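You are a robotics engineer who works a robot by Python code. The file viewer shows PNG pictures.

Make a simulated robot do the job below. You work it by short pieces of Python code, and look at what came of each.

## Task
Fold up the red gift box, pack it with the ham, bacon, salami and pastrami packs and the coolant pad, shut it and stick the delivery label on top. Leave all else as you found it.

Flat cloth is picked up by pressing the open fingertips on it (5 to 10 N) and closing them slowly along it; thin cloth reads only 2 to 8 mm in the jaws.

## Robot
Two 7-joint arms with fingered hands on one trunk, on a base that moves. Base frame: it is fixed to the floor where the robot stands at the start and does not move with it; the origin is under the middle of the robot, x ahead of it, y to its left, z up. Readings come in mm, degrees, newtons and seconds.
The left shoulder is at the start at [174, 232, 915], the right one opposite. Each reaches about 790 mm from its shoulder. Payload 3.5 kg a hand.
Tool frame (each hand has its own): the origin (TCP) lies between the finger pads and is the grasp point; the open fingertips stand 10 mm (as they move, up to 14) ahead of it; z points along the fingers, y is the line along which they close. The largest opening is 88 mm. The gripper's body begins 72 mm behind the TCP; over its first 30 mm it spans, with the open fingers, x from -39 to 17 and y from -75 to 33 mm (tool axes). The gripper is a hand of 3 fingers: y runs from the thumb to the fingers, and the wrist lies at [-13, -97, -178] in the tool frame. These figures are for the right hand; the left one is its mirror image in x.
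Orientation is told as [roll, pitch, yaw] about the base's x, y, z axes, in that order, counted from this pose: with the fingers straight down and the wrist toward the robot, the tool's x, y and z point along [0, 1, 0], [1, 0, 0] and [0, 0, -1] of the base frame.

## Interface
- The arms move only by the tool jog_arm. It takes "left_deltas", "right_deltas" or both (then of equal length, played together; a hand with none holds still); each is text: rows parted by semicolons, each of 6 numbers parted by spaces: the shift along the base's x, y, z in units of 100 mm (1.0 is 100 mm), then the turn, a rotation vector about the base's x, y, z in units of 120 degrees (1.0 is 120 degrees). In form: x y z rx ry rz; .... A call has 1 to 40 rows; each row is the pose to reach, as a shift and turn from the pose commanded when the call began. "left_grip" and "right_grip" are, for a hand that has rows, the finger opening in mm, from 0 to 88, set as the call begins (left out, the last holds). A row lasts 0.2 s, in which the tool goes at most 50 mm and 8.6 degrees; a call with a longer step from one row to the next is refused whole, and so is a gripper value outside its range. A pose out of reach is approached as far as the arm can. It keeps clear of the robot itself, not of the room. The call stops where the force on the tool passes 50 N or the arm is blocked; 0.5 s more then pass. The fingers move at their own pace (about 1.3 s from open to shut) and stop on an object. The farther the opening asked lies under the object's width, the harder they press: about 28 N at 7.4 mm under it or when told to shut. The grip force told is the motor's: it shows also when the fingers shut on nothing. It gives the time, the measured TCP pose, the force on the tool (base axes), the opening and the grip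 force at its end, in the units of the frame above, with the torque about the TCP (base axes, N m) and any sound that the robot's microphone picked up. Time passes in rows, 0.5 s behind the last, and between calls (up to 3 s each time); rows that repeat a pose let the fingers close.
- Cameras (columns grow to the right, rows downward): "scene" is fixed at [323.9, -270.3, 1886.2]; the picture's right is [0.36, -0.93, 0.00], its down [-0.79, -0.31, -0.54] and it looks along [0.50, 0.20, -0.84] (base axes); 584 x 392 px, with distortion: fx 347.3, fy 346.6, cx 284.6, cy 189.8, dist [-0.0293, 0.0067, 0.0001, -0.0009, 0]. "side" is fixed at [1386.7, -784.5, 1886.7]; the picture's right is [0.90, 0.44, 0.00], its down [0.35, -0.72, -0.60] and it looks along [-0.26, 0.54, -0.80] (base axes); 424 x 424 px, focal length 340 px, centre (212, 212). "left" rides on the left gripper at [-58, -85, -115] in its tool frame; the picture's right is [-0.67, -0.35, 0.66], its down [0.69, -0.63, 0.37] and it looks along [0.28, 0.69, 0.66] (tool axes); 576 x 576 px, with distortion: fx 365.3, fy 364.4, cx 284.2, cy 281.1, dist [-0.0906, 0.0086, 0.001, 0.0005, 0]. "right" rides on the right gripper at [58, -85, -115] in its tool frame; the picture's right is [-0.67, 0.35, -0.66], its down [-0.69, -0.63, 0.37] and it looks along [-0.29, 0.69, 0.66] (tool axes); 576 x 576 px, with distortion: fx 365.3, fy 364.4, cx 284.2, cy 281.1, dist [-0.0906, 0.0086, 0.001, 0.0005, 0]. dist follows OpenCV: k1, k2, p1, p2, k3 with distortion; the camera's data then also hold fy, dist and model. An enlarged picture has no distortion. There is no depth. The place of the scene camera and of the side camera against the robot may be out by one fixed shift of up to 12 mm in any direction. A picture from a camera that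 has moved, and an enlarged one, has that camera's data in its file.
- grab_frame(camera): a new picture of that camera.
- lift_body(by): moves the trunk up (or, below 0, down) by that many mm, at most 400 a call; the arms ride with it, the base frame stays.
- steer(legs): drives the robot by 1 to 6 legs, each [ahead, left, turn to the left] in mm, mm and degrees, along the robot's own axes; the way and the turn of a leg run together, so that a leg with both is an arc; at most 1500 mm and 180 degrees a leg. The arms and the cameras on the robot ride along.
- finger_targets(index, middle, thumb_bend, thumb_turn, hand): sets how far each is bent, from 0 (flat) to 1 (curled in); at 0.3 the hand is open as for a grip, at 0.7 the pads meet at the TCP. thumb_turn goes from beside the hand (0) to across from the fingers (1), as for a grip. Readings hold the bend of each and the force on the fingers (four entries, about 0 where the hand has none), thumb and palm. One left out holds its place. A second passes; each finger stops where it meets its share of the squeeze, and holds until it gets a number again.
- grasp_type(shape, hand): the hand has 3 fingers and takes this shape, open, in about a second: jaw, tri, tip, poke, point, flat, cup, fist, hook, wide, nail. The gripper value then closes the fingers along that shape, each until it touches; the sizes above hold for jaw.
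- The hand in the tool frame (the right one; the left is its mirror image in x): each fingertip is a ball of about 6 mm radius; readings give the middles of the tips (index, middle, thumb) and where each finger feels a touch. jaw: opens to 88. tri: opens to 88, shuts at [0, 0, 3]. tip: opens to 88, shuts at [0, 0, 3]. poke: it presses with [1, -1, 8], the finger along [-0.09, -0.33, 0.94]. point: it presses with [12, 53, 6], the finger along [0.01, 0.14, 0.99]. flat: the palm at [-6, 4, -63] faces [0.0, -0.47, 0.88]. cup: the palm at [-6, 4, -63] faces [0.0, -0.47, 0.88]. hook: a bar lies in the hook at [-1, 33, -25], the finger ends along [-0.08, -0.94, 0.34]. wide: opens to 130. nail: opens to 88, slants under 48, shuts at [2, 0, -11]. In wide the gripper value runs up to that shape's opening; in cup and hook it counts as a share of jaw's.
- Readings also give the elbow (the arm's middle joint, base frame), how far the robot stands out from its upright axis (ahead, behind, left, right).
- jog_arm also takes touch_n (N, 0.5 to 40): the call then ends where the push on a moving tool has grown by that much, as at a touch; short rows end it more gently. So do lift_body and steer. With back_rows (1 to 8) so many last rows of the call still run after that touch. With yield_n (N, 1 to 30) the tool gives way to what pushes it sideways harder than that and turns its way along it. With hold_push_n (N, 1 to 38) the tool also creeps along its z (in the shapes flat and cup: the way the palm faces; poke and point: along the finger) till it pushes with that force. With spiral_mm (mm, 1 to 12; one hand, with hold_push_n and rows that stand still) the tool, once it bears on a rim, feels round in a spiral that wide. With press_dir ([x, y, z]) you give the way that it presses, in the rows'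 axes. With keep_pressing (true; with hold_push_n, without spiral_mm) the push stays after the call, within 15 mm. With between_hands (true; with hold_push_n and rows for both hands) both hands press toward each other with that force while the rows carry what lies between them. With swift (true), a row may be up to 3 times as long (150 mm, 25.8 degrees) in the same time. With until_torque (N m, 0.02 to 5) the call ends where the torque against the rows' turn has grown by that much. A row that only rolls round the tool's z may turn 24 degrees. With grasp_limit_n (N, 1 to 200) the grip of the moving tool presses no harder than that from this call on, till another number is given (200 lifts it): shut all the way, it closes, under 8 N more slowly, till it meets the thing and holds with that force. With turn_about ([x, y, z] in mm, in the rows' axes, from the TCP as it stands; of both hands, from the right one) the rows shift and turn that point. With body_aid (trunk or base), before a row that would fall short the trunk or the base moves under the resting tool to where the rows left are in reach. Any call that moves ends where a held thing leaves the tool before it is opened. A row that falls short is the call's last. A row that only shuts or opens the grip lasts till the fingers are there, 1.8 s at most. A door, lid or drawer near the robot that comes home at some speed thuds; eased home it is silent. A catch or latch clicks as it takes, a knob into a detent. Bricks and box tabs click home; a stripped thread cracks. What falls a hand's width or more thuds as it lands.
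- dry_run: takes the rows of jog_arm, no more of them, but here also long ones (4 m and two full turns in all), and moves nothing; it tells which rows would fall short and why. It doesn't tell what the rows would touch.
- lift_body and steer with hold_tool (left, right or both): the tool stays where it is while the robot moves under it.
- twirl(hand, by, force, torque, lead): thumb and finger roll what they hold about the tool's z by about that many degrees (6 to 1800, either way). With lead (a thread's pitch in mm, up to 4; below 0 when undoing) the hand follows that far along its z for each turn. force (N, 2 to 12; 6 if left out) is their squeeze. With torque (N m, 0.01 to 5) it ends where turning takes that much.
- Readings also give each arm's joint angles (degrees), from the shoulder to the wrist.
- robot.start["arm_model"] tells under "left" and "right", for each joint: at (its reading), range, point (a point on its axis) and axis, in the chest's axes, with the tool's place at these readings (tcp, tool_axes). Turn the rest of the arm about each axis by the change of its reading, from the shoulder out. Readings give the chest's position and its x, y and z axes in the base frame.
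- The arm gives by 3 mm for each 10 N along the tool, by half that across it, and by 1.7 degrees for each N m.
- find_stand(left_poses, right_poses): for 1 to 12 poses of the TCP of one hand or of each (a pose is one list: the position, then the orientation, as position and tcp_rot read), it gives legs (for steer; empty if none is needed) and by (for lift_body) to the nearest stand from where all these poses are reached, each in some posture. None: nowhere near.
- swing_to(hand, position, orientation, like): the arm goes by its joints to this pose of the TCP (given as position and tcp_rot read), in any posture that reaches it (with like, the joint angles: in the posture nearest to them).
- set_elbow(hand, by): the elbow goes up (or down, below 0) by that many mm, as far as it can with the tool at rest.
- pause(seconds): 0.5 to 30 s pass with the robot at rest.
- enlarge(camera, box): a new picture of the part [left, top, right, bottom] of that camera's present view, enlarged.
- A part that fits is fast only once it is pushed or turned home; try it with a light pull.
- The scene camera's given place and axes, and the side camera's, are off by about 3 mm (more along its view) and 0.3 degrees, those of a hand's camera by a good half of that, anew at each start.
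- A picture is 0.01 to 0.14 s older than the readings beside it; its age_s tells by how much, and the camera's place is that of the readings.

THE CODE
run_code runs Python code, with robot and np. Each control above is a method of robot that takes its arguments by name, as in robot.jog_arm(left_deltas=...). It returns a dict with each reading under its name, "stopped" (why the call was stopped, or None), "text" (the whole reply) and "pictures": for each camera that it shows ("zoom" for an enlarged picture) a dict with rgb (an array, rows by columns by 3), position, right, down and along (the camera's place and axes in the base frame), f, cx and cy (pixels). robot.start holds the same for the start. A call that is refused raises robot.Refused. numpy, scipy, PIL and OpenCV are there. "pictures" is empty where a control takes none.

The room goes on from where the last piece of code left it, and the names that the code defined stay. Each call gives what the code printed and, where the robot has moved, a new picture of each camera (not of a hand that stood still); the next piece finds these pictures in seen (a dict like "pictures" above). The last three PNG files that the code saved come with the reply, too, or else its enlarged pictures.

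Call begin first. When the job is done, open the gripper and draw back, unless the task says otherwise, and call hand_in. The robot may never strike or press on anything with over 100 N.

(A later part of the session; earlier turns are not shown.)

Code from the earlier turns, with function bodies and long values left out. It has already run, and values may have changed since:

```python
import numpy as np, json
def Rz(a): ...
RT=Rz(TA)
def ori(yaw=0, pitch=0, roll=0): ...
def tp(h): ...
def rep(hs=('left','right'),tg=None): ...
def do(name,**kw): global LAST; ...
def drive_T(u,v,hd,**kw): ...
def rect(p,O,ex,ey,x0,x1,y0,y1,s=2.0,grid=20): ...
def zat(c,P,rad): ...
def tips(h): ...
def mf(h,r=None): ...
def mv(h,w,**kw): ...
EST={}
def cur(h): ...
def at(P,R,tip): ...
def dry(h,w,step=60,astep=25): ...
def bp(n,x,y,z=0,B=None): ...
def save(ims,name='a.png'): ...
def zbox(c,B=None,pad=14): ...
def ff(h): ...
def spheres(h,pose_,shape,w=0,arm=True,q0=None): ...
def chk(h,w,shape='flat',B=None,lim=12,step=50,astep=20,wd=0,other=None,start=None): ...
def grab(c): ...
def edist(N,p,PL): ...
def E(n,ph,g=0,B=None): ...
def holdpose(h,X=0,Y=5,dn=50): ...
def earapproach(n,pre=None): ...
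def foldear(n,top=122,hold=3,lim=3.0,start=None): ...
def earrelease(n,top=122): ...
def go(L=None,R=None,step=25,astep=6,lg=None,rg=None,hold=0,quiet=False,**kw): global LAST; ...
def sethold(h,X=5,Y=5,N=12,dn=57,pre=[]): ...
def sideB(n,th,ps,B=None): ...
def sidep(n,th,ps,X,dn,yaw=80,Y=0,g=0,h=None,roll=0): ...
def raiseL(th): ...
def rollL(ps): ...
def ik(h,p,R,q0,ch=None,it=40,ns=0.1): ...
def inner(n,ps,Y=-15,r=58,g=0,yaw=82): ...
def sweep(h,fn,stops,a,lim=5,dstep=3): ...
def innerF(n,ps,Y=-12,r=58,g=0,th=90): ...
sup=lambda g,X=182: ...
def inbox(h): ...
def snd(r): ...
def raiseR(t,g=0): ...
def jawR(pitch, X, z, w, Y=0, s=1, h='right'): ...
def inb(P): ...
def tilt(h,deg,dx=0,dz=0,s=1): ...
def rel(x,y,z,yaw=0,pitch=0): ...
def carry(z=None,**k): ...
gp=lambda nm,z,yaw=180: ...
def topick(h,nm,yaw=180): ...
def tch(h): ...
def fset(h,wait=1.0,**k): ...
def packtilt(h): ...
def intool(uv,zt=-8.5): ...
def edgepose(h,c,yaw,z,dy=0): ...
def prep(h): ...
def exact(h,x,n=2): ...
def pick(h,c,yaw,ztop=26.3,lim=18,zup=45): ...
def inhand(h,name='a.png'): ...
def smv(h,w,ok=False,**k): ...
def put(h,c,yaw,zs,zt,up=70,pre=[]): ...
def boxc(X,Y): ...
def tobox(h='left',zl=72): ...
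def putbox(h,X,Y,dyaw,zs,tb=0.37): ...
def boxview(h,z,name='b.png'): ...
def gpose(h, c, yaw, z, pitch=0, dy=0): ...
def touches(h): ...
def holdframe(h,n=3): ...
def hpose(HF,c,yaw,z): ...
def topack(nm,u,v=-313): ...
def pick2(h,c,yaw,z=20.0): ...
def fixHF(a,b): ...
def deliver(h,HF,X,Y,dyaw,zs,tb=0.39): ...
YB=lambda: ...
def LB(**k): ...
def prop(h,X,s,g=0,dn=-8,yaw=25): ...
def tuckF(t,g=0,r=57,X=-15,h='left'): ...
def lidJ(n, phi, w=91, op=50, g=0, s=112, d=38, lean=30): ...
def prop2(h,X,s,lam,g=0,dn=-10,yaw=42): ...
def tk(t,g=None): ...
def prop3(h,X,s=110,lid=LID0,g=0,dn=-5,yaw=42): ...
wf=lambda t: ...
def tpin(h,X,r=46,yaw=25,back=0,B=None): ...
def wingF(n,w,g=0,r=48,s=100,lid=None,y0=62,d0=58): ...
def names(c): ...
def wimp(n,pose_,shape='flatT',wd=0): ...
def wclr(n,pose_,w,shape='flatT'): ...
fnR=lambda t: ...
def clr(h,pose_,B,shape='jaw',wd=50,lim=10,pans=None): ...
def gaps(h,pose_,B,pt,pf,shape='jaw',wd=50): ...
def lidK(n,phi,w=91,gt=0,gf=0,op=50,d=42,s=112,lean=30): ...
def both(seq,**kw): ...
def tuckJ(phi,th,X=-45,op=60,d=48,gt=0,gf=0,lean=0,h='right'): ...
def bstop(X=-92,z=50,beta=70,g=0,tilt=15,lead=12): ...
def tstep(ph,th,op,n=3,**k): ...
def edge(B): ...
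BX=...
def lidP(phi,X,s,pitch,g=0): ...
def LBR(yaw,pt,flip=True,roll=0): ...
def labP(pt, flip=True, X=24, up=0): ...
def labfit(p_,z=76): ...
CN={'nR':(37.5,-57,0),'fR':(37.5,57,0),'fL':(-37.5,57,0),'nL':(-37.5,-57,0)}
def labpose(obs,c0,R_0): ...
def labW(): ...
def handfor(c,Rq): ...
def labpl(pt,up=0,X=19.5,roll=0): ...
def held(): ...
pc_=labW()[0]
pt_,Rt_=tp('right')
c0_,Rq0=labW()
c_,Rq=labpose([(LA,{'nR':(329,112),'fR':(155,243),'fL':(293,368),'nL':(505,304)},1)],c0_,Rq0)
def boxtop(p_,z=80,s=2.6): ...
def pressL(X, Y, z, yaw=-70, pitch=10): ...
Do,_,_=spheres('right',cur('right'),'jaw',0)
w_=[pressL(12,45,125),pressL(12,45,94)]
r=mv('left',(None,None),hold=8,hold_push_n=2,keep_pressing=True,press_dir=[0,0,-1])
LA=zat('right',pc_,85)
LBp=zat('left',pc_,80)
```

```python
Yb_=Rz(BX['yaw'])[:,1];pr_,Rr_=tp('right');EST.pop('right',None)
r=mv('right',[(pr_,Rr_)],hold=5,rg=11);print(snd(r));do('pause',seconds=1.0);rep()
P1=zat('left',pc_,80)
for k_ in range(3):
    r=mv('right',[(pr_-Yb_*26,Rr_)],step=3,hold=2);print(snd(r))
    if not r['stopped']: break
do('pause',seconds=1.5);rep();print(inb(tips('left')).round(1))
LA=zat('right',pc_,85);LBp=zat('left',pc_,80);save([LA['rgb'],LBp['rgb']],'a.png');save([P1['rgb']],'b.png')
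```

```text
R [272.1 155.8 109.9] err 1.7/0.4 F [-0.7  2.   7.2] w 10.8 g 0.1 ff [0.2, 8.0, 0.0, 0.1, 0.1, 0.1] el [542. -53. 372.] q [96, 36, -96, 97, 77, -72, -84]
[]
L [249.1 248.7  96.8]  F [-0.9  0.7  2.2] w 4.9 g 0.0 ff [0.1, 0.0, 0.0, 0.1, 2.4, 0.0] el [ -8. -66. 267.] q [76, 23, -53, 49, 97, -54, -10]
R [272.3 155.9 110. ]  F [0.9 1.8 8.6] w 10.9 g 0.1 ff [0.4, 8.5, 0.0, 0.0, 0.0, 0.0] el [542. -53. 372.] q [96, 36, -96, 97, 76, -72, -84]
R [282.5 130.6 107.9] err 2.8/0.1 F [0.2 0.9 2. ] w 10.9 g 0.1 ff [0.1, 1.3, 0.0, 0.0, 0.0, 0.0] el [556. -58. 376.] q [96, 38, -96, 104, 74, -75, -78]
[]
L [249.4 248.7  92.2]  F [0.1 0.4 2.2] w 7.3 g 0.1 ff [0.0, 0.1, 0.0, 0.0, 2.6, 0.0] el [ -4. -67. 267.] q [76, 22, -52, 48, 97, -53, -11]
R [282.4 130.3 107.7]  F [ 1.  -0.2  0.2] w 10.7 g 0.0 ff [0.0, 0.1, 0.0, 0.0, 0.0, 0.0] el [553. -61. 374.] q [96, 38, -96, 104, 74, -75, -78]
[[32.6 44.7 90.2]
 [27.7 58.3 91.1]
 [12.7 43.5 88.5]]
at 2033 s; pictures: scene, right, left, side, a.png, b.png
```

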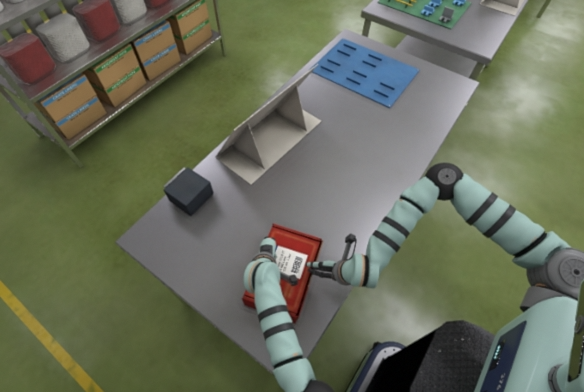

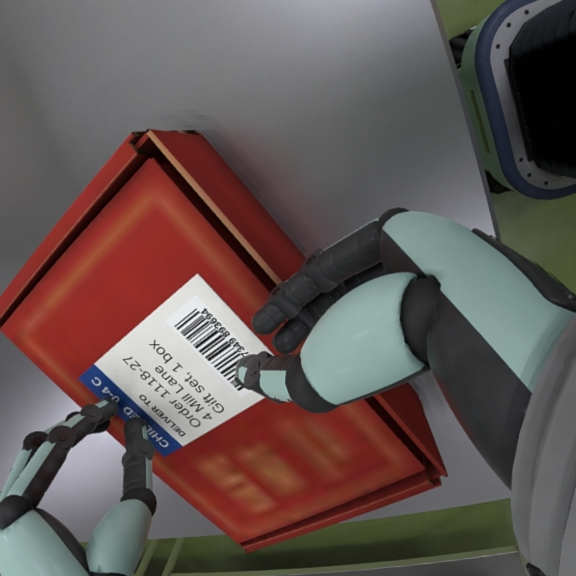

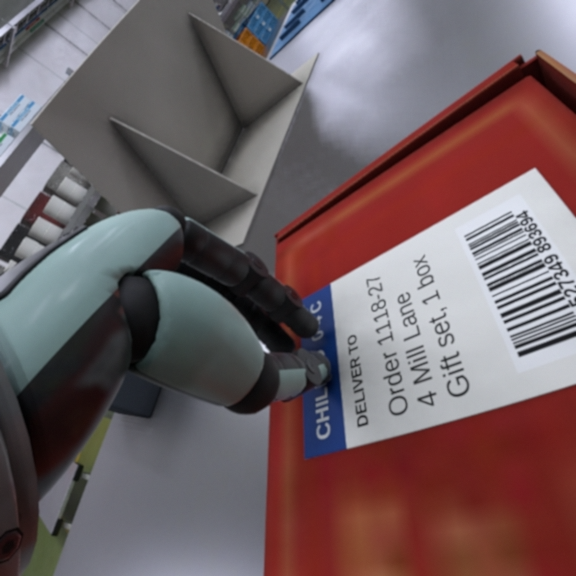

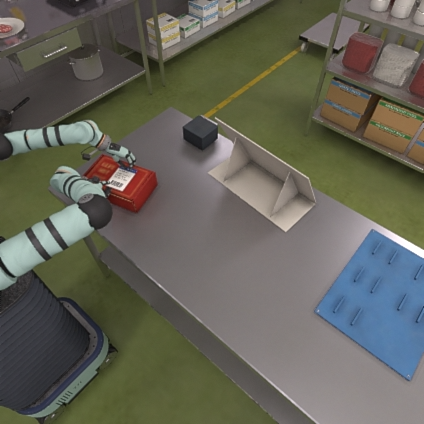

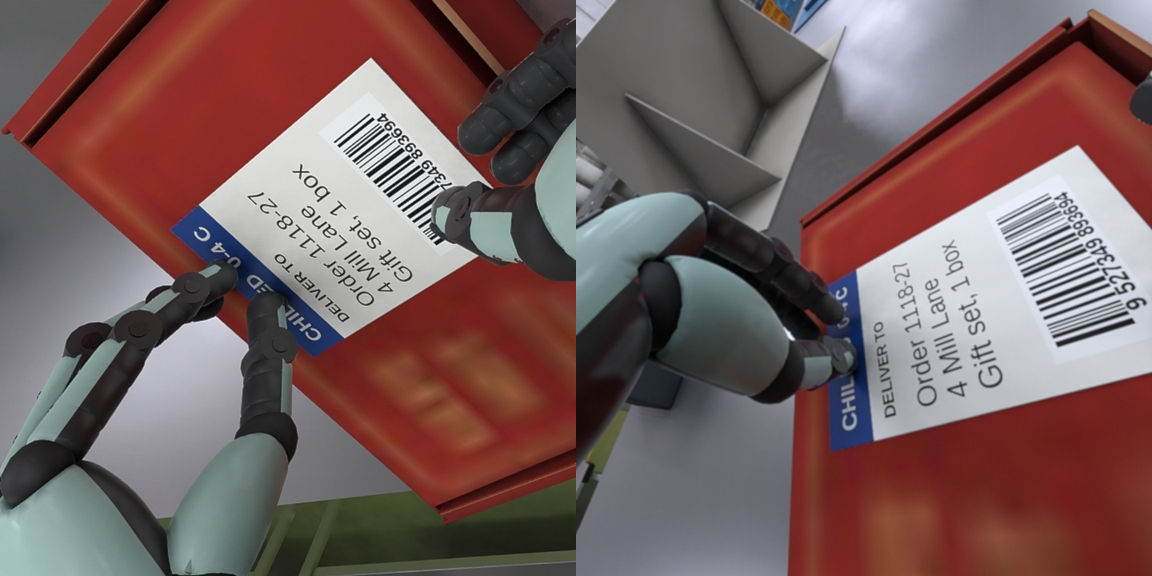

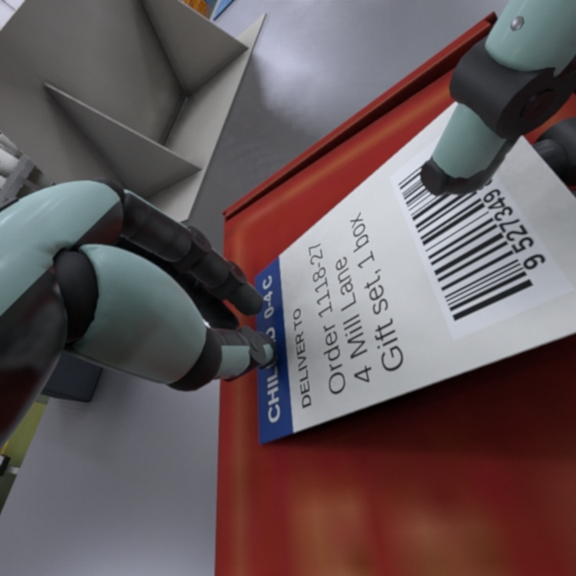

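```python
pr_,Rr_=tp('right')
r=mv('right',[(pr_+np.array([0,0,25]),Rr_)],step=8,hold=0,grasp_limit_n=200);r=mv('right',[(pr_+np.array([110,0,90]),Rr_)],step=25,hold=1)
r=mv('left',(None,None),hold=12,hold_push_n=7,keep_pressing=True,press_dir=[0,0,-1]);print(inb(tips('left')).round(1),snd(r),tch('left'))
do('pause',seconds=1.5)
Pq=[zbox('side'),zbox('scene'),grab('right')]
save([Pq[0]['rgb'],Pq[1]['rgb']],'a.png');save([boxtop(Pq[2],s=2),boxtop(Pq[1],s=2)],'b.png')
```

```text
R [281.5 129.4 131.8] err 1.6/0.0 F [-0.2 -0.5 -0.3] w 10.7 g 0.0 ff [0.1, 0.0, 0.0, 0.1, 0.0, 0.1] el [558. -64. 393.] q [99, 40, -96, 106, 78, -76, -79]
R [392.9 129.5 197.1] err 1.2/0.0 F [ 0.7 -1.5  0.7] w 10.7 g 0.1 ff [0.1, 0.0, 0.0, 0.0, 0.0, 0.0] el [ 658. -118.  437.] q [102, 63, -93, 117, 84, -72, -93]
L [248.2 248.7  92. ] err 1.5/0.0 F [-0.4 -0.9  6.7] w 5.5 g 0.0 ff [0.0, 0.0, 0.0, 0.0, 7.1, 0.0] el [ -5. -66. 264.] q [76, 22, -52, 48, 97, -54, -11]
[[31.5 45.1 90. ]
 [26.6 58.6 90.9]
 [11.1 43.3 87.7]] [] ['left_touch: [-, -, [-3.1, -12.7, 10.2]]']
at 2041 s; pictures: scene, right, side, a.png, b.png
```

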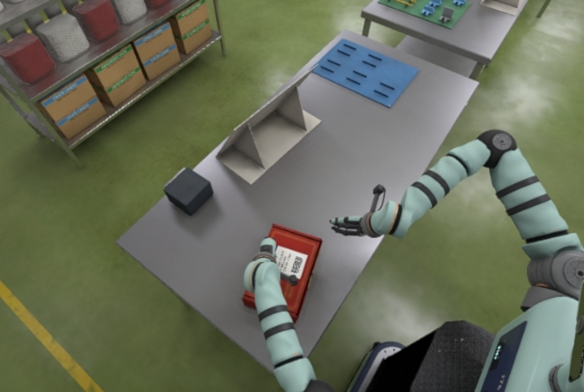

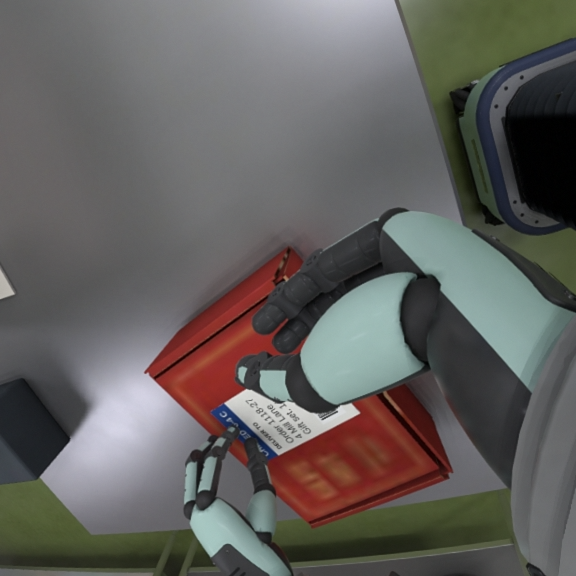

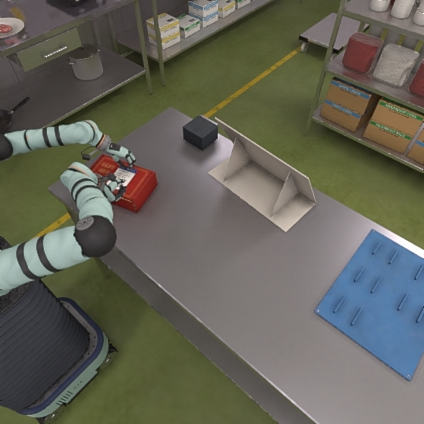

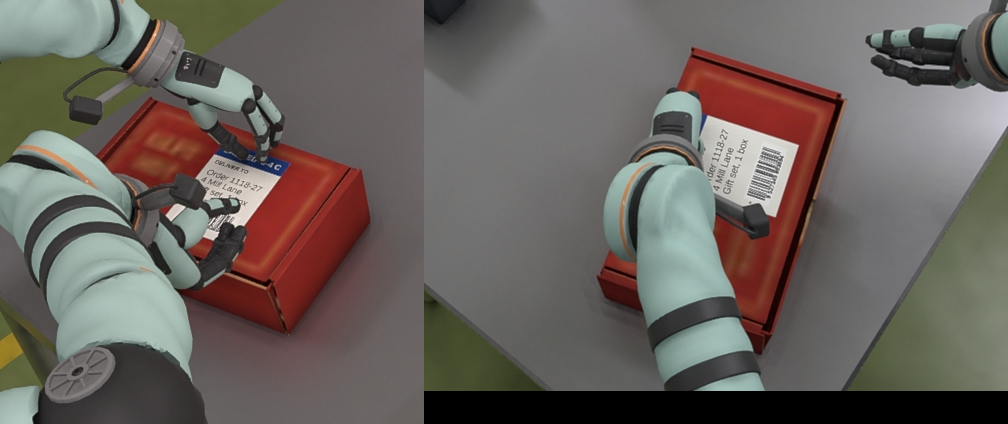

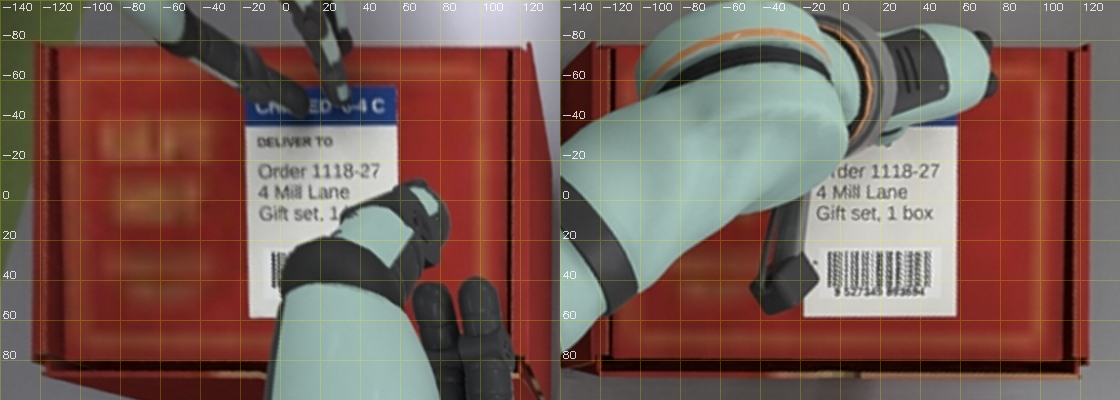

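```python
def dab(X,Y,N,keep=False,hold=9):
    zs=80.7-(77-Y)*0.028
    mv('left',[(tp('left')[0]+[0,0,12],None)],step=8,quiet=True)
    mv('left',[pressL(X,Y,zs+12,pitch=4)],step=20,quiet=True);mv('left',[pressL(X,Y,zs+3.5,pitch=4)],step=5,hold=1,quiet=True)
    r=mv('left',(None,None),hold=hold,hold_push_n=N,press_dir=[0,0,-1],quiet=True,**({'keep_pressing':True} if keep else {}))
    print((X,Y),ff('left'),mf('left'),inb(tips('left')).round().tolist(),snd(r))
for X_q,Y_q,N_q in ((8,-4,10),(-6,-45,8),(27,-45,8),(27,35,8),(-6,35,8)):
    dab(X_q,Y_q,N_q,hold=12)
dab(8,-20,10,keep=True,hold=12)
Pq=[zbox('side'),zbox('scene')];save([Pq[0]['rgb'],Pq[1]['rgb']],'a.png')
```

```text
(8, -4) [0.0, 0.1, 0.1, 0.0, 10.0, 0.0] [-1.74 -1.18  9.08] [[28.0, -3.0, 85.0], [23.0, 11.0, 86.0], [7.0, -5.0, 86.0]] []
(-6, -45) [0.0, 0.0, 0.1, 0.0, 7.8, 0.0] [-0.64 -0.67  6.99] [[15.0, -44.0, 85.0], [10.0, -30.0, 86.0], [-5.0, -46.0, 86.0]] []
(27, -45) [0.1, 0.0, 0.0, 0.1, 7.0, 0.1] [-1.07  0.15  7.49] [[48.0, -44.0, 85.0], [43.0, -30.0, 86.0], [28.0, -46.0, 85.0]] []
(27, 35) [0.1, 0.0, 0.0, 0.0, 10.5, 0.0] [-1.34 -0.7   7.49] [[49.0, 37.0, 88.0], [44.0, 50.0, 89.0], [29.0, 35.0, 87.0]] []
(-6, 35) [0.0, 0.0, 0.1, 0.0, 8.5, 0.0] [-0.4  -0.31  7.06] [[13.0, 37.0, 88.0], [9.0, 51.0, 88.0], [-7.0, 36.0, 87.0]] []
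(8, -20) [0.1, 0.0, 0.0, 0.0, 9.9, 0.0] [-1.44 -0.34  8.86] [[28.0, -17.0, 86.0], [24.0, -3.0, 87.0], [8.0, -19.0, 87.0]] []
at 2076 s; pictures: scene, left, side, a.png
```

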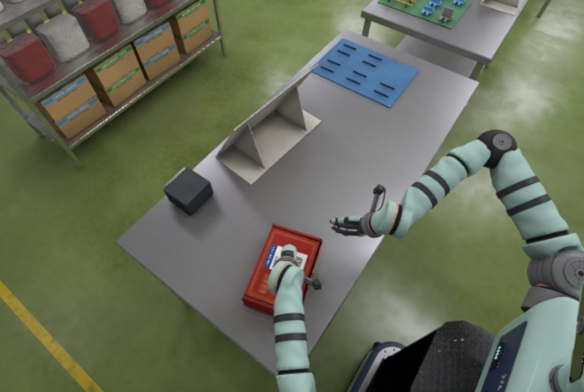

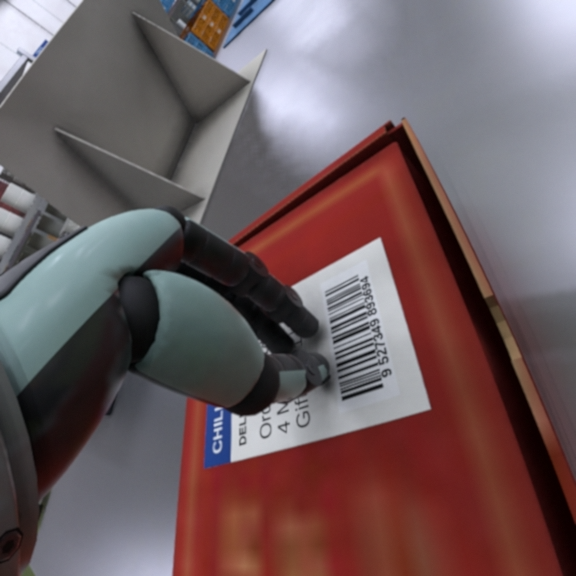

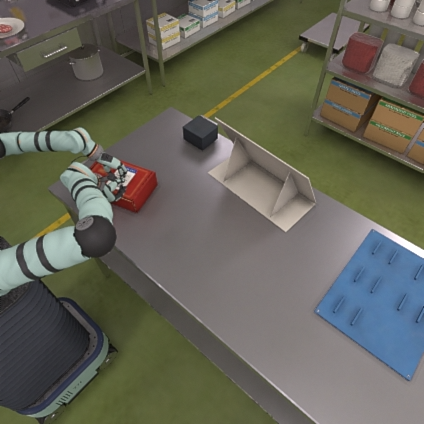

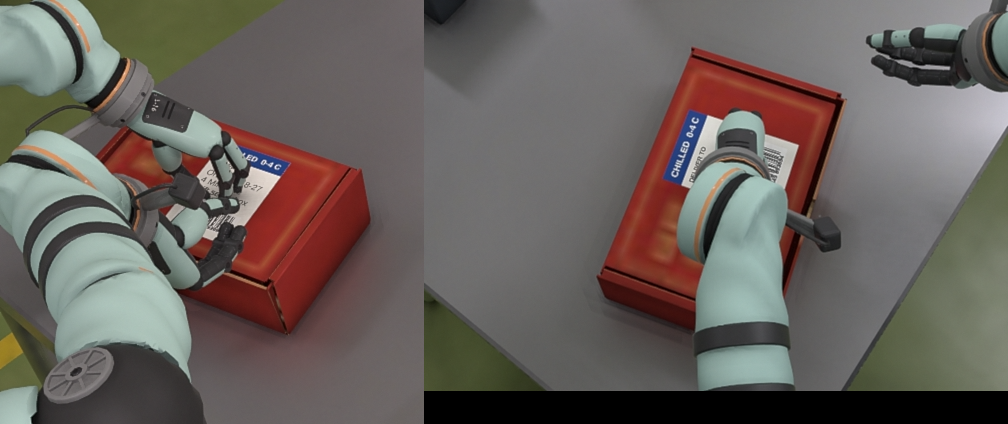

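```python
def frontP(Y,X=40,z=60):
    R_=LBR(YB(),8);return at(bp('base',X,Y-6.3,z),R_,np.array([0,0,3.5]))
Do,_,_=spheres('left',cur('left'),'jaw',8)
w_=[(frontP(-135,X=90,z=120)[0],frontP(0)[1]),frontP(-115),frontP(-96)]
chk('right',w_,'jaw',wd=10,other=Do,lim=30,B=LB(front=85));assert dry('right',w_+[frontP(-80)])
r=smv('right',w_[:2],step=20,hold=1);r=smv('right',w_[2:],step=6,hold=2);print(inb(tips('right')).round(1))
for k_ in range(2):
    r=mv('right',(None,None),hold=10,hold_push_n=3.5,press_dir=(RT@Yb_).tolist());print(inb(tips('right')).round(1),snd(r),ff('left'))
LBp=grab('left');save([LBp['rgb'],zbox('scene')['rgb']],'a.png')
```

```text
chk right n 5 ik 0 marg 17 q6 -77..-70 thumb-front 8@4; middle-front 12@4; index-front 13@4; thumb-tuck 16@4; thumb-lid 16@4; middle-tuck 19@4; index-tuck 20@4
dry right 6 every row is in reach
R [314.4  89.9  61.8] err 2.0/0.3 F [-0.1 -0.  -0.2] w 10.7 g 0.0 ff [0.1, 0.1, 0.0, 0.0, 0.0, 0.1] el [610. -86. 298.] q [78, 44, -95, 116, 42, -78, -62]
R [309.2 109.3  60.6] err 2.5/0.2 F [-0.3  0.1  0.1] w 10.7 g 0.2 ff [0.0, 0.0, 0.1, 0.0, 0.0, 0.1] el [605. -84. 301.] q [79, 43, -94, 112, 42, -75, -64]
[[  43.4 -103.8   49.6]
 [  29.8 -103.1   49.8]
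 [  38.9 -100.1   71.8]]
R [306.  116.3  61.8] err 8.8/0.2 F [-0.4 -2.  -0.6] w 12.4 g 0.1 ff [0.0, 0.0, 0.1, 0.0, 1.5, 0.0] el [602. -85. 301.] q [80, 42, -94, 111, 43, -73, -65]
[[ 42.3 -96.2  50.8]
 [ 28.7 -95.6  51. ]
 [ 37.6 -92.7  73.3]] [] [0.0, 0.0, 0.0, 0.0, 11.8, 0.0]
R [307.6 117.9  61.7] err 2.3/0.1 F [ 0.7 -1.5 -0.6] w 12.3 g 0.2 ff [0.0, 0.0, 0.0, 0.0, 1.3, 0.0] el [599. -82. 300.] q [80, 42, -94, 110, 43, -73, -66]
[[ 44.3 -95.1  50.7]
 [ 30.7 -94.5  50.9]
 [ 39.7 -91.5  73.2]] [] [0.1, 0.0, 0.0, 0.0, 10.2, 0.1]
at 2086 s; pictures: scene, right, side, a.png
```

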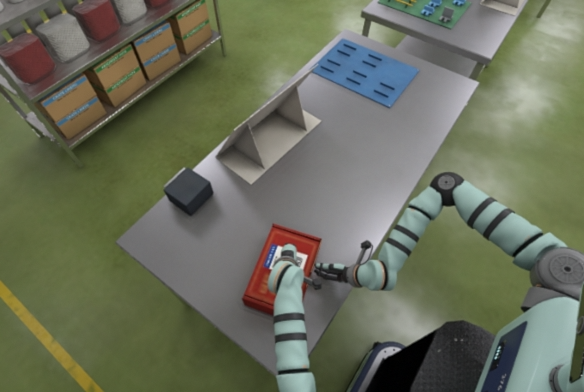

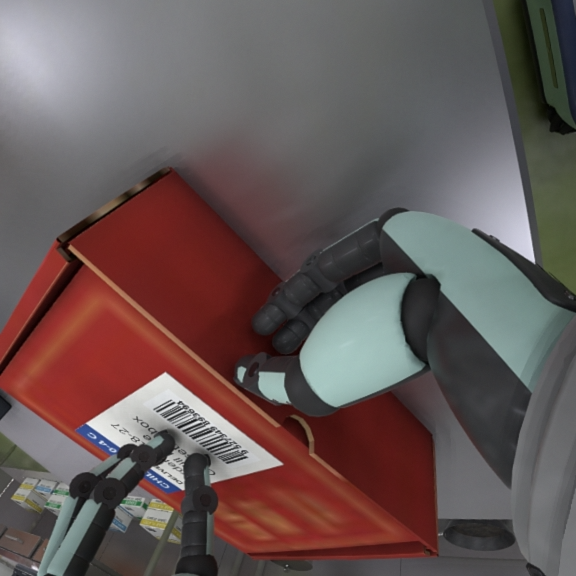

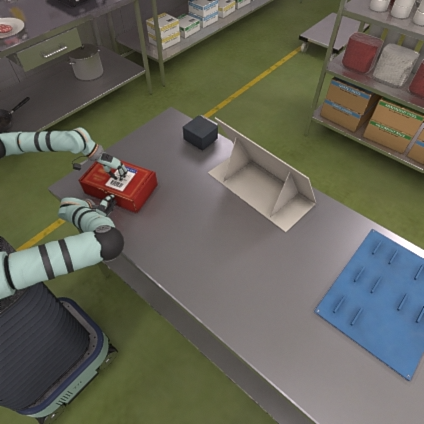

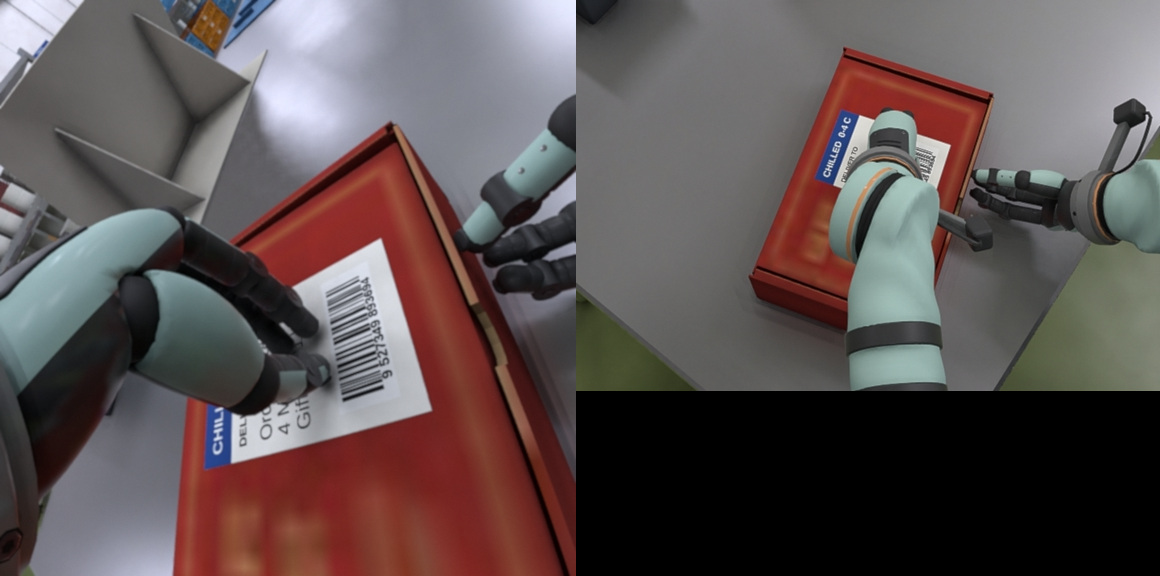

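```python
for k_ in range(3):
    r=mv('right',(None,None),hold=10,hold_push_n=4.5,press_dir=(RT@Yb_).tolist());print(inb(tips('right')).round(1)[2],snd(r),ff('left'))
    if max(ff('right'))>3.3: break
do('pause',seconds=4);P1=grab('left')
pr_,Rr_=tp('right');r=mv('right',[(pr_-Yb_*14,Rr_)],step=3,hold=1);r=mv('right',[(pr_-Yb_*35+np.array([30,0,20]),Rr_)],step=15,hold=1)
do('pause',seconds=3);P2=grab('left')
save([P1['rgb'],P2['rgb']],'a.png');save([boxtop(grab('right'),s=2),boxtop(zbox('scene'),s=2)],'b.png')
```

```text
R [305.9 118.5  62.1] err 1.8/0.4 F [ 1.4 -4.6  0.6] w 11.2 g 0.0 ff [0.0, 0.1, 0.0, 0.0, 4.5, 0.0] el [599. -78. 298.] q [80, 42, -94, 110, 43, -73, -66]
[ 38.2 -90.5  73.6] [] [0.0, 0.0, 0.0, 0.1, 9.7, 0.1]
R [308.2 109.2  61.6] err 4.3/0.2 F [-0.  -0.2 -0.1] w 11.0 g 0.1 ff [0.1, 0.1, 0.0, 0.0, 0.0, 0.0] el [602. -80. 300.] q [79, 43, -94, 112, 43, -75, -64]
R [346.7  82.7  81.1] err 2.7/0.1 F [-0.7  0.2  0. ] w 11.0 g 0.0 ff [0.0, 0.0, 0.0, 0.1, 0.1, 0.0] el [643. -99. 315.] q [79, 52, -94, 122, 42, -77, -63]
at 2099 s; pictures: scene, right, side, a.png, b.png
```

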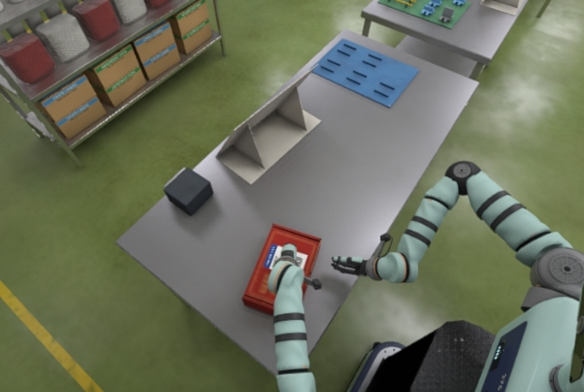

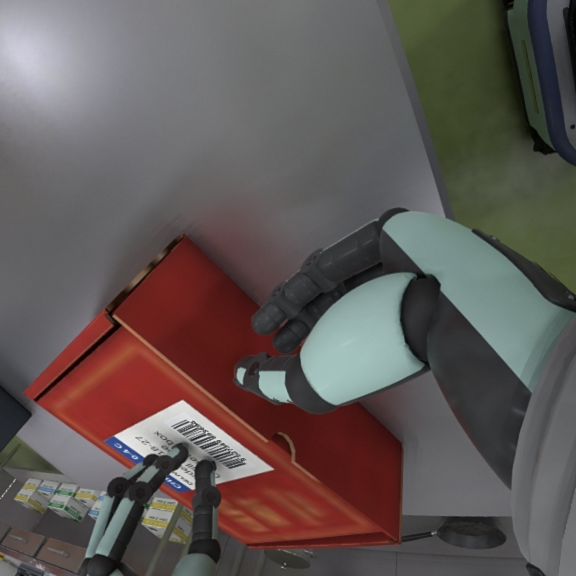

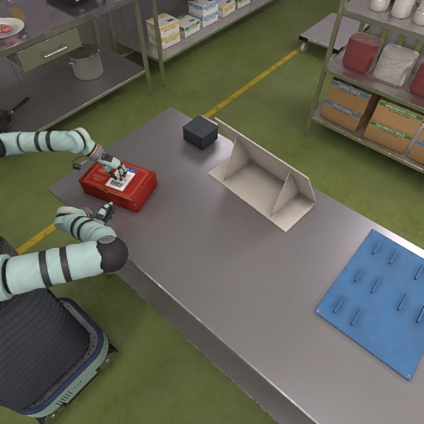

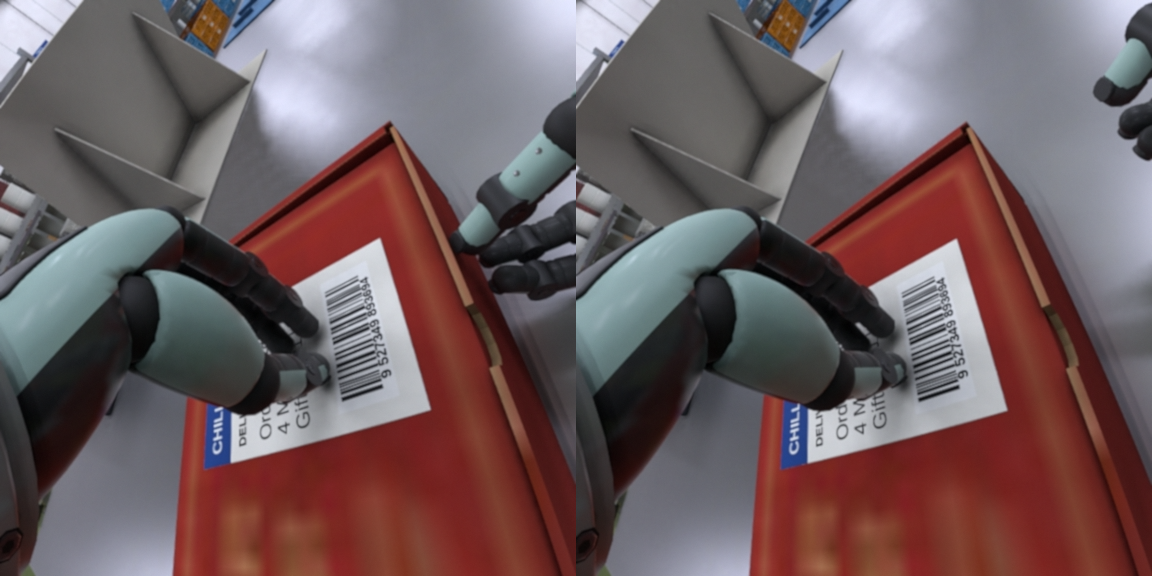

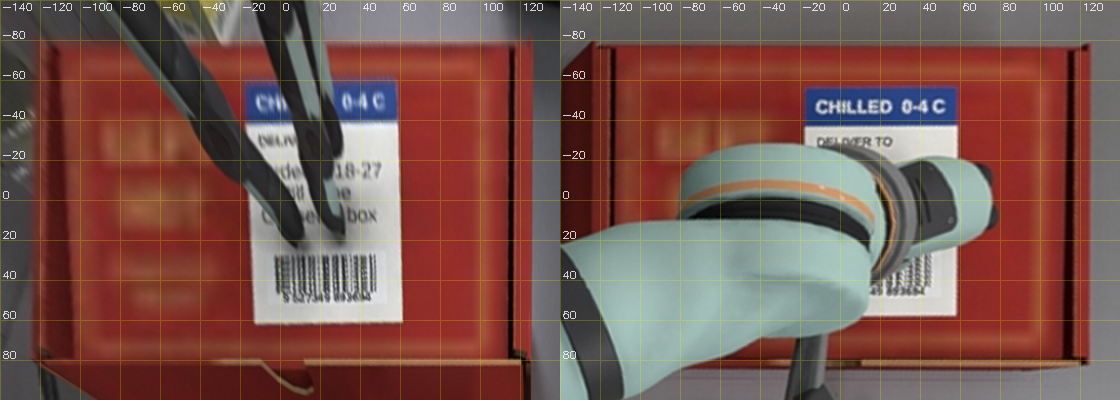

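```python
pr_,Rr_=cur('right');mv('right',[(pr_+np.array([90,0,110]),Rr_)],step=25,quiet=True)
for X_q,Y_q,N_q in ((47,-46,8),(47,-1,8),(47,45,8),(-8,-1,8),(19.5,-1,14)):
    dab(X_q,Y_q,N_q,hold=14)
do('pause',seconds=2)
def labxy():
    im=boxtop0(zbox('scene'));return im
def boxtop0(p_,z=79.5,s=3): 
    Rb=Rz(BX['yaw']);return rect(p_,[BX['u'],BX['v'],z],Rb[:,0],-Rb[:,1],-140,140,-100,100,s,0)
def away():
    mv('left',[(tp('left')[0]+[0,0,14],None)],step=6,quiet=True);mv('left',[pressL(-190,0,200,pitch=10)],step=30,hold=1,quiet=True);do('pause',seconds=0.6)
away();I1=boxtop0(zbox('scene'))
mv('left',[pressL(19.5,0,125,pitch=4)],step=30,quiet=True)
dab(19.5,-1,3,hold=12)
ex_=Rz(BX['yaw'])[:,0];p1_=tp('left')[0]
for k_ in range(2):
    r=mv('left',[(tp('left')[0]-ex_*3.5,None)],step=0.7,hold=1,hold_push_n=3,press_dir=[0,0,-1]);print(inb(tips('left')).round(1)[2])
away();I2=boxtop0(zbox('scene'))
def rects(im):
    g=im.astype(float);wh=(g[...,1]>140)&(g[...,2]>130);rd=(g[...,0]>g[...,1]*1.8)&(g[...,0]>60)
    xs=np.where(wh[330:370].mean(0)>0.6)[0];ys=np.where(wh[:,375:385].mean(1)>0.6)[0];xr=np.where(rd[250:350].mean(0)>0.6)[0]
    return 'label X %.1f..%.1f, near Y %.1f; box right X %.1f'%(xs[0]/3-140,(xs[-1]+1)/3-140,100-(ys[-1]+1)/3,(xr[-1]+1)/3-140)
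print(rects(I1));print(rects(I2));save([I1[::1,::1],I2],'a.png')
```

```text
(47, -46) [0.0, 0.1, 0.0, 0.1, 7.8, 0.0] [-0.09 -1.52  7.13] [[66.0, -43.0, 86.0], [61.0, -29.0, 86.0], [45.0, -44.0, 86.0]] []
(47, -1) [0.0, 0.0, 0.0, 0.0, 8.3, 0.0] [-0.93  0.44  7.22] [[67.0, 2.0, 87.0], [62.0, 16.0, 88.0], [47.0, 1.0, 86.0]] []
L [282.5 260.8  91. ] err 2.5/0.2 F [0.1 1.2 8.9] w 7.0 g 0.1 ff [0.0, 0.1, 0.1, 0.1, 8.7, 0.0] el [ 95. -65. 302.] q [87, 6, -45, 14, 99, -59, -24]
   ! None ['left hand out of reach, approached as far as the arm can: row 3 (row 3: the arm is stretched; short by 0.0 mm and 0.0 degrees)']
(47, 45) [0.0, 0.1, 0.1, 0.1, 8.7, 0.0] [-0.8  -0.04  6.25] [[68.0, 47.0, 88.0], [63.0, 60.0, 89.0], [47.0, 47.0, 88.0]] []
(-8, -1) [0.1, 0.0, 0.0, 0.1, 10.3, 0.1] [-0.73 -1.37  7.41] [[13.0, 1.0, 87.0], [8.0, 14.0, 87.0], [-8.0, -2.0, 87.0]] []
(19.5, -1) [0.1, 0.0, 0.0, 0.0, 15.3, 0.1] [-2.33 -0.35 13.06] [[40.0, 1.0, 87.0], [36.0, 15.0, 88.0], [20.0, -0.0, 86.0]] []
(19.5, -1) [0.1, 0.0, 0.0, 0.0, 3.6, 0.0] [-0.36 -0.31  2.07] [[40.0, 3.0, 87.0], [36.0, 16.0, 88.0], [20.0, 1.0, 88.0]] []
L [267.6 209.4  90.6] err 2.0/0.3 F [ 1.  -0.2  1.9] w 7.2 g 0.0 ff [0.1, 0.0, 0.0, 0.1, 2.4, 0.0] el [-18. -67. 262.] q [75, 24, -54, 61, 89, -61, 7]
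[17.2 -1.4 87.7]
L [263.2 208.2  89.3] err 1.7/0.2 F [0.3 0.5 4. ] w 6.3 g 0.0 ff [0.0, 0.0, 0.0, 0.0, 4.0, 0.1] el [-22. -67. 259.] q [75, 25, -54, 62, 89, -61, 7]
[13.  -0.  85.1]
label X -17.7..58.7, near Y -58.0; box right X 125.0
label X -17.7..58.7, near Y -58.0; box right X 125.0
at 2153 s; pictures: scene, right, left, side, a.png
```

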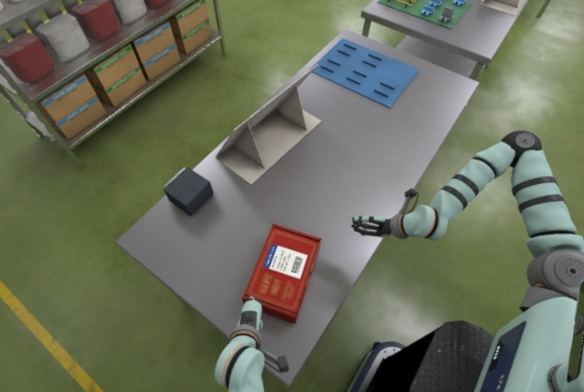

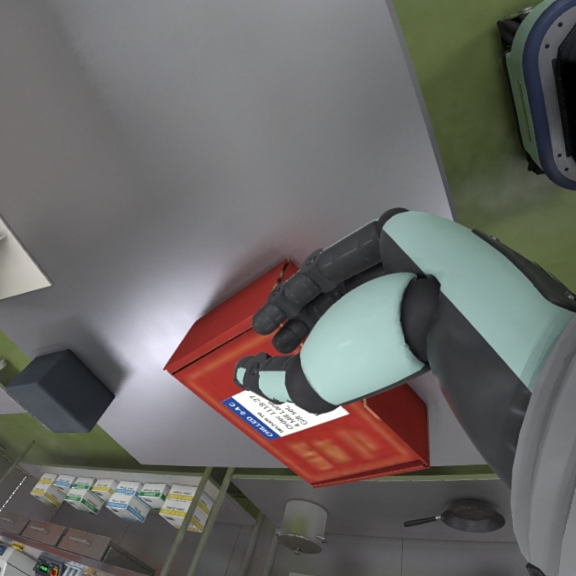

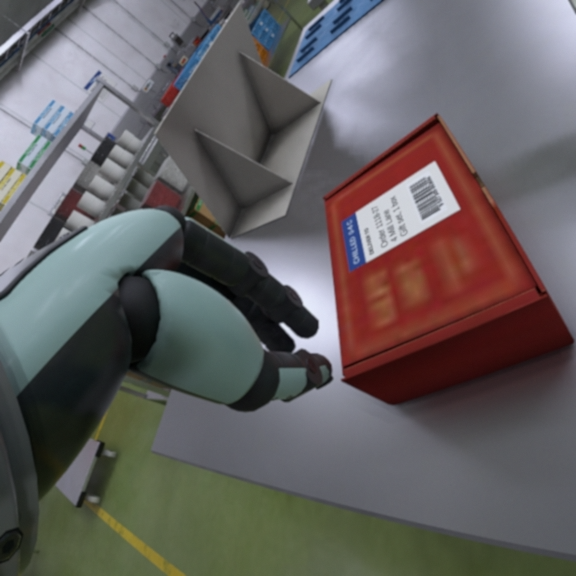

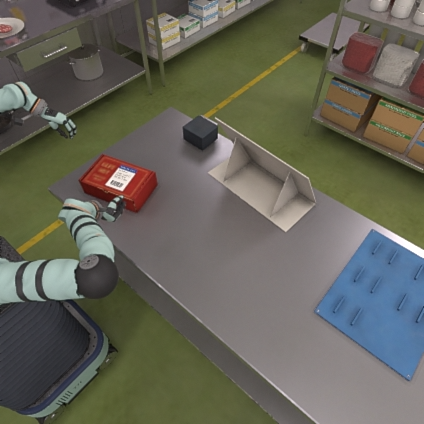

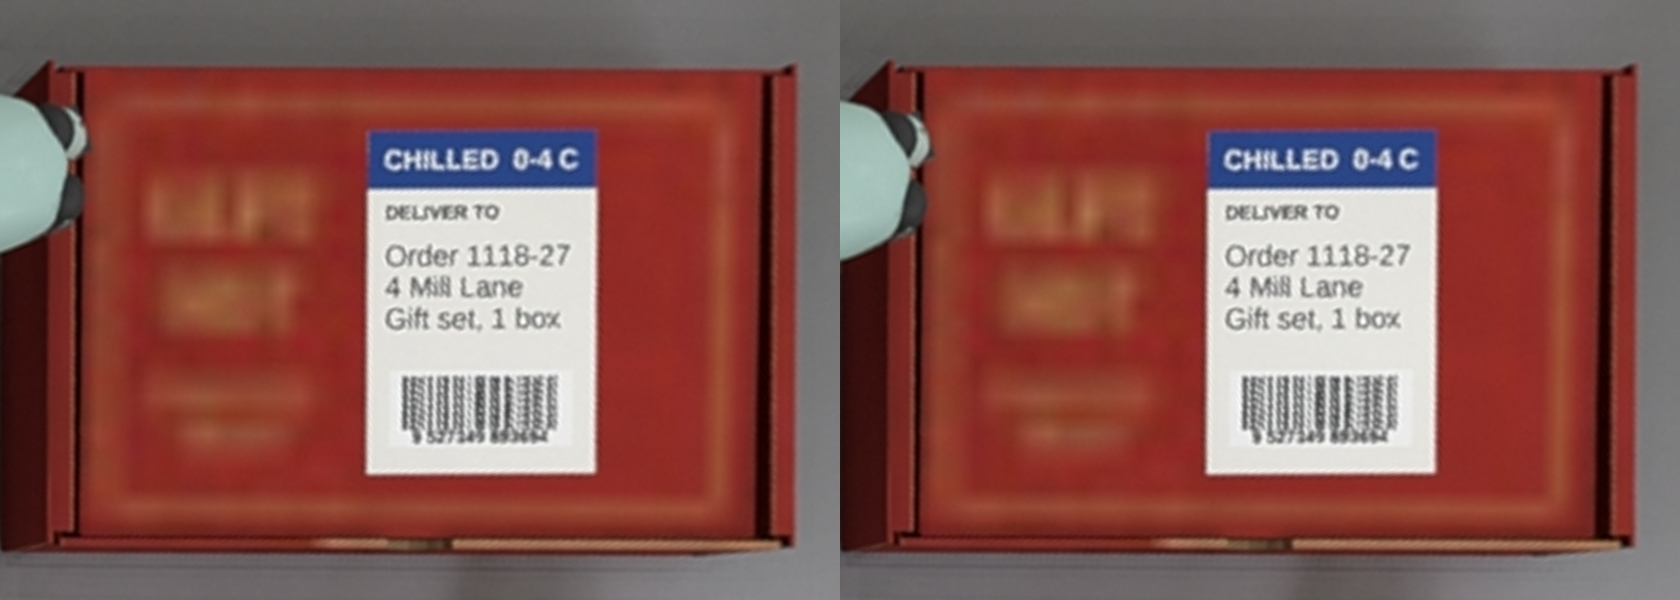

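```python
pl_,Rl_=cur('left');pr_,Rr_=cur('right')
go(L=(pl_+np.array([-20,-40,60]),Rl_),R=(pr_+np.array([20,0,60]),Rr_),lg=80,rg=80,hold=5)
do('lift_body',by=120.);drive_T(250,-680,90)
do('pause',seconds=30);rep()
Pq=[zbox('side'),zbox('scene')];save([Pq[0]['rgb'],Pq[1]['rgb']],'a.png')
print(rects(boxtop0(Pq[1])))
s0=robot.start['pictures']
save([s0['scene']['rgb'],grab('scene')['rgb']],'b.png');save([s0['side']['rgb'],grab('side')['rgb']],'c.png')
```

```text
L [ 50.5 108.4 274.2] err 2.0/0.3 F [ 0.1 -0.5 -0.1] w 79.6 g 0.0 ff [0.0, 0.0, 0.1, 0.0, 0.0, 0.0] el [-224. -173.  340.] q [66, 72, -36, 102, 120, -74, 10]
R [456.4  83.9 250.9] err 1.8/0.1 F [-1.2  0.4 -0.5] w 79.4 g 0.0 ff [0.0, 0.0, 0.0, 0.1, 0.0, 0.0] el [ 736. -209.  442.] q [99, 86, -90, 136, 71, -62, -91]
base T [ 249. -678.] 89.0
L [  49.2 -144.9  392.5]  F [ 0.1 -0.6  0.6] w 79.6 g 0.0 ff [0.1, 0.0, 0.0, 0.0, 0.0, 0.0] el [-214. -434.  461.] q [63, 65, -39, 94, 119, -75, 6]
R [ 457.  -172.7  371.3]  F [ 0.7  0.2 -0.6] w 79.4 g 0.1 ff [0.0, 0.1, 0.0, 0.1, 0.1, 0.0] el [ 735. -481.  533.] q [81, 80, -75, 128, 74, -65, -98]
label X -17.7..58.7, near Y -58.0; box right X 125.0
at 2189 s; pictures: scene, right, left, side, a.png, b.png, c.png
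```

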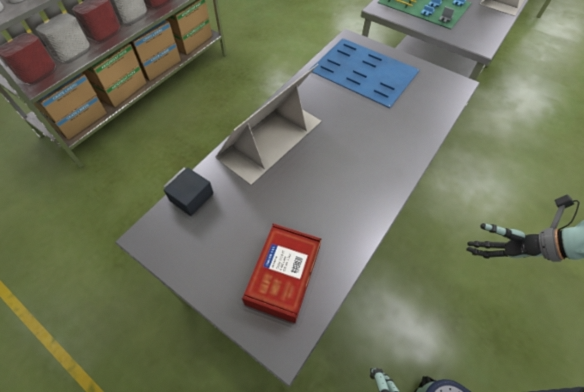

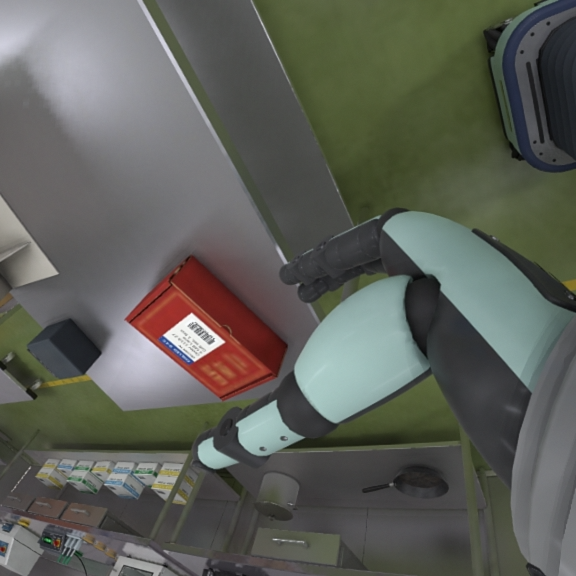

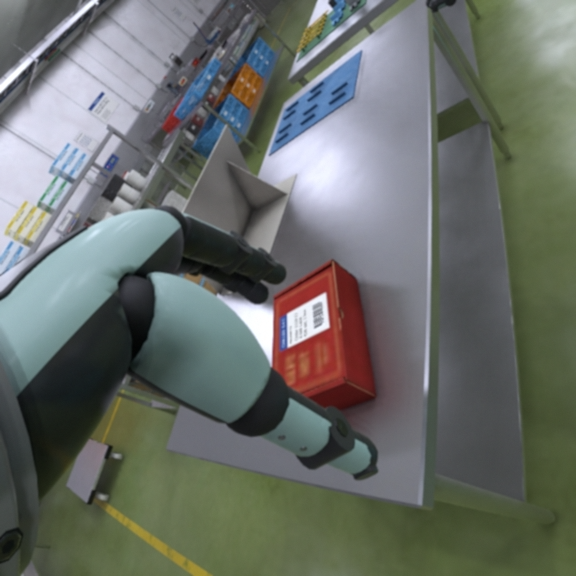

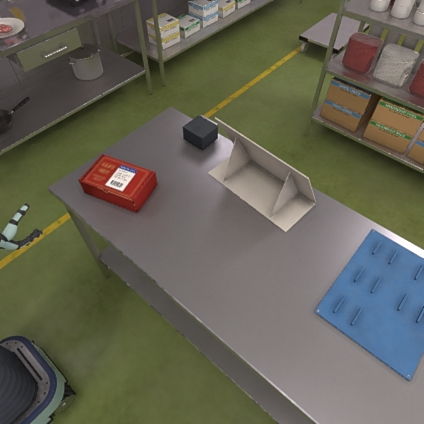

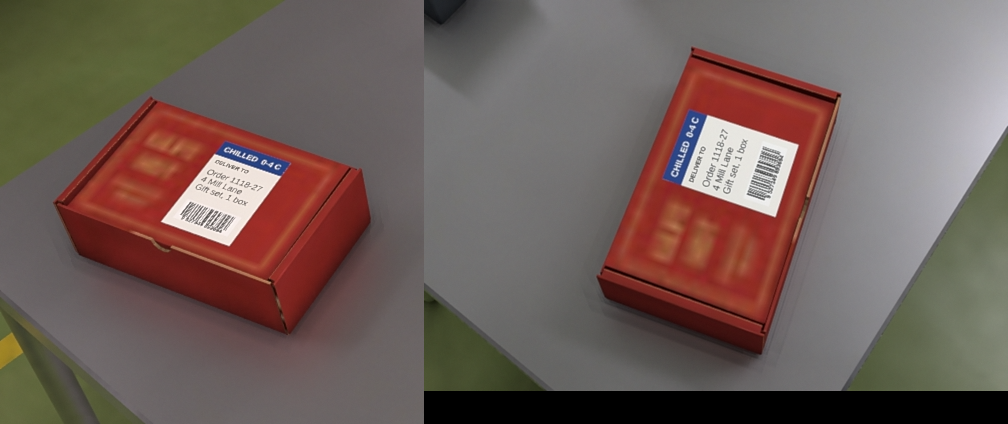

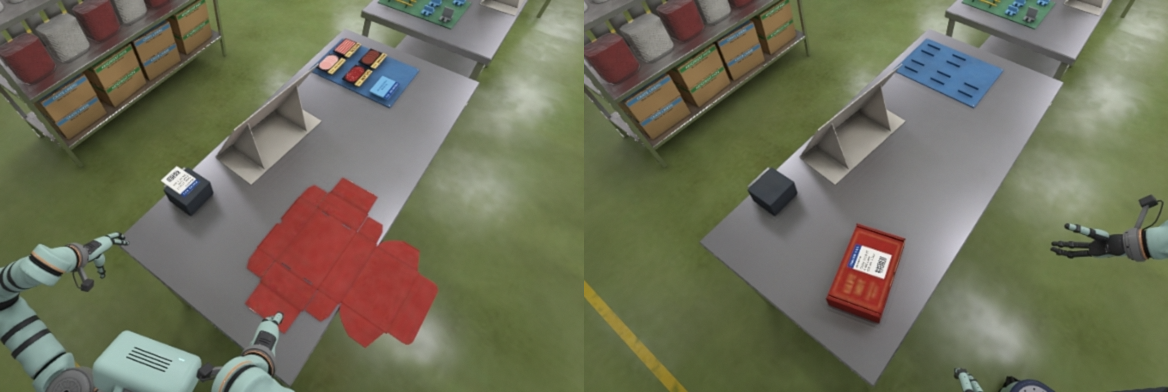

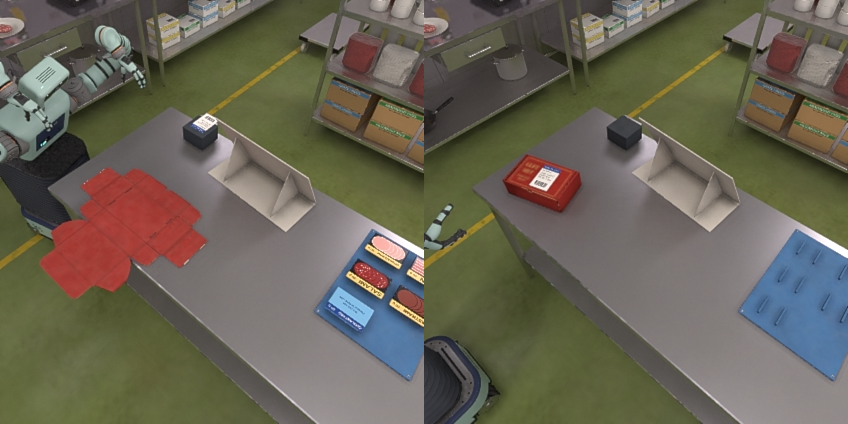

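Request:
hand_in()

```text
Handed in.
```

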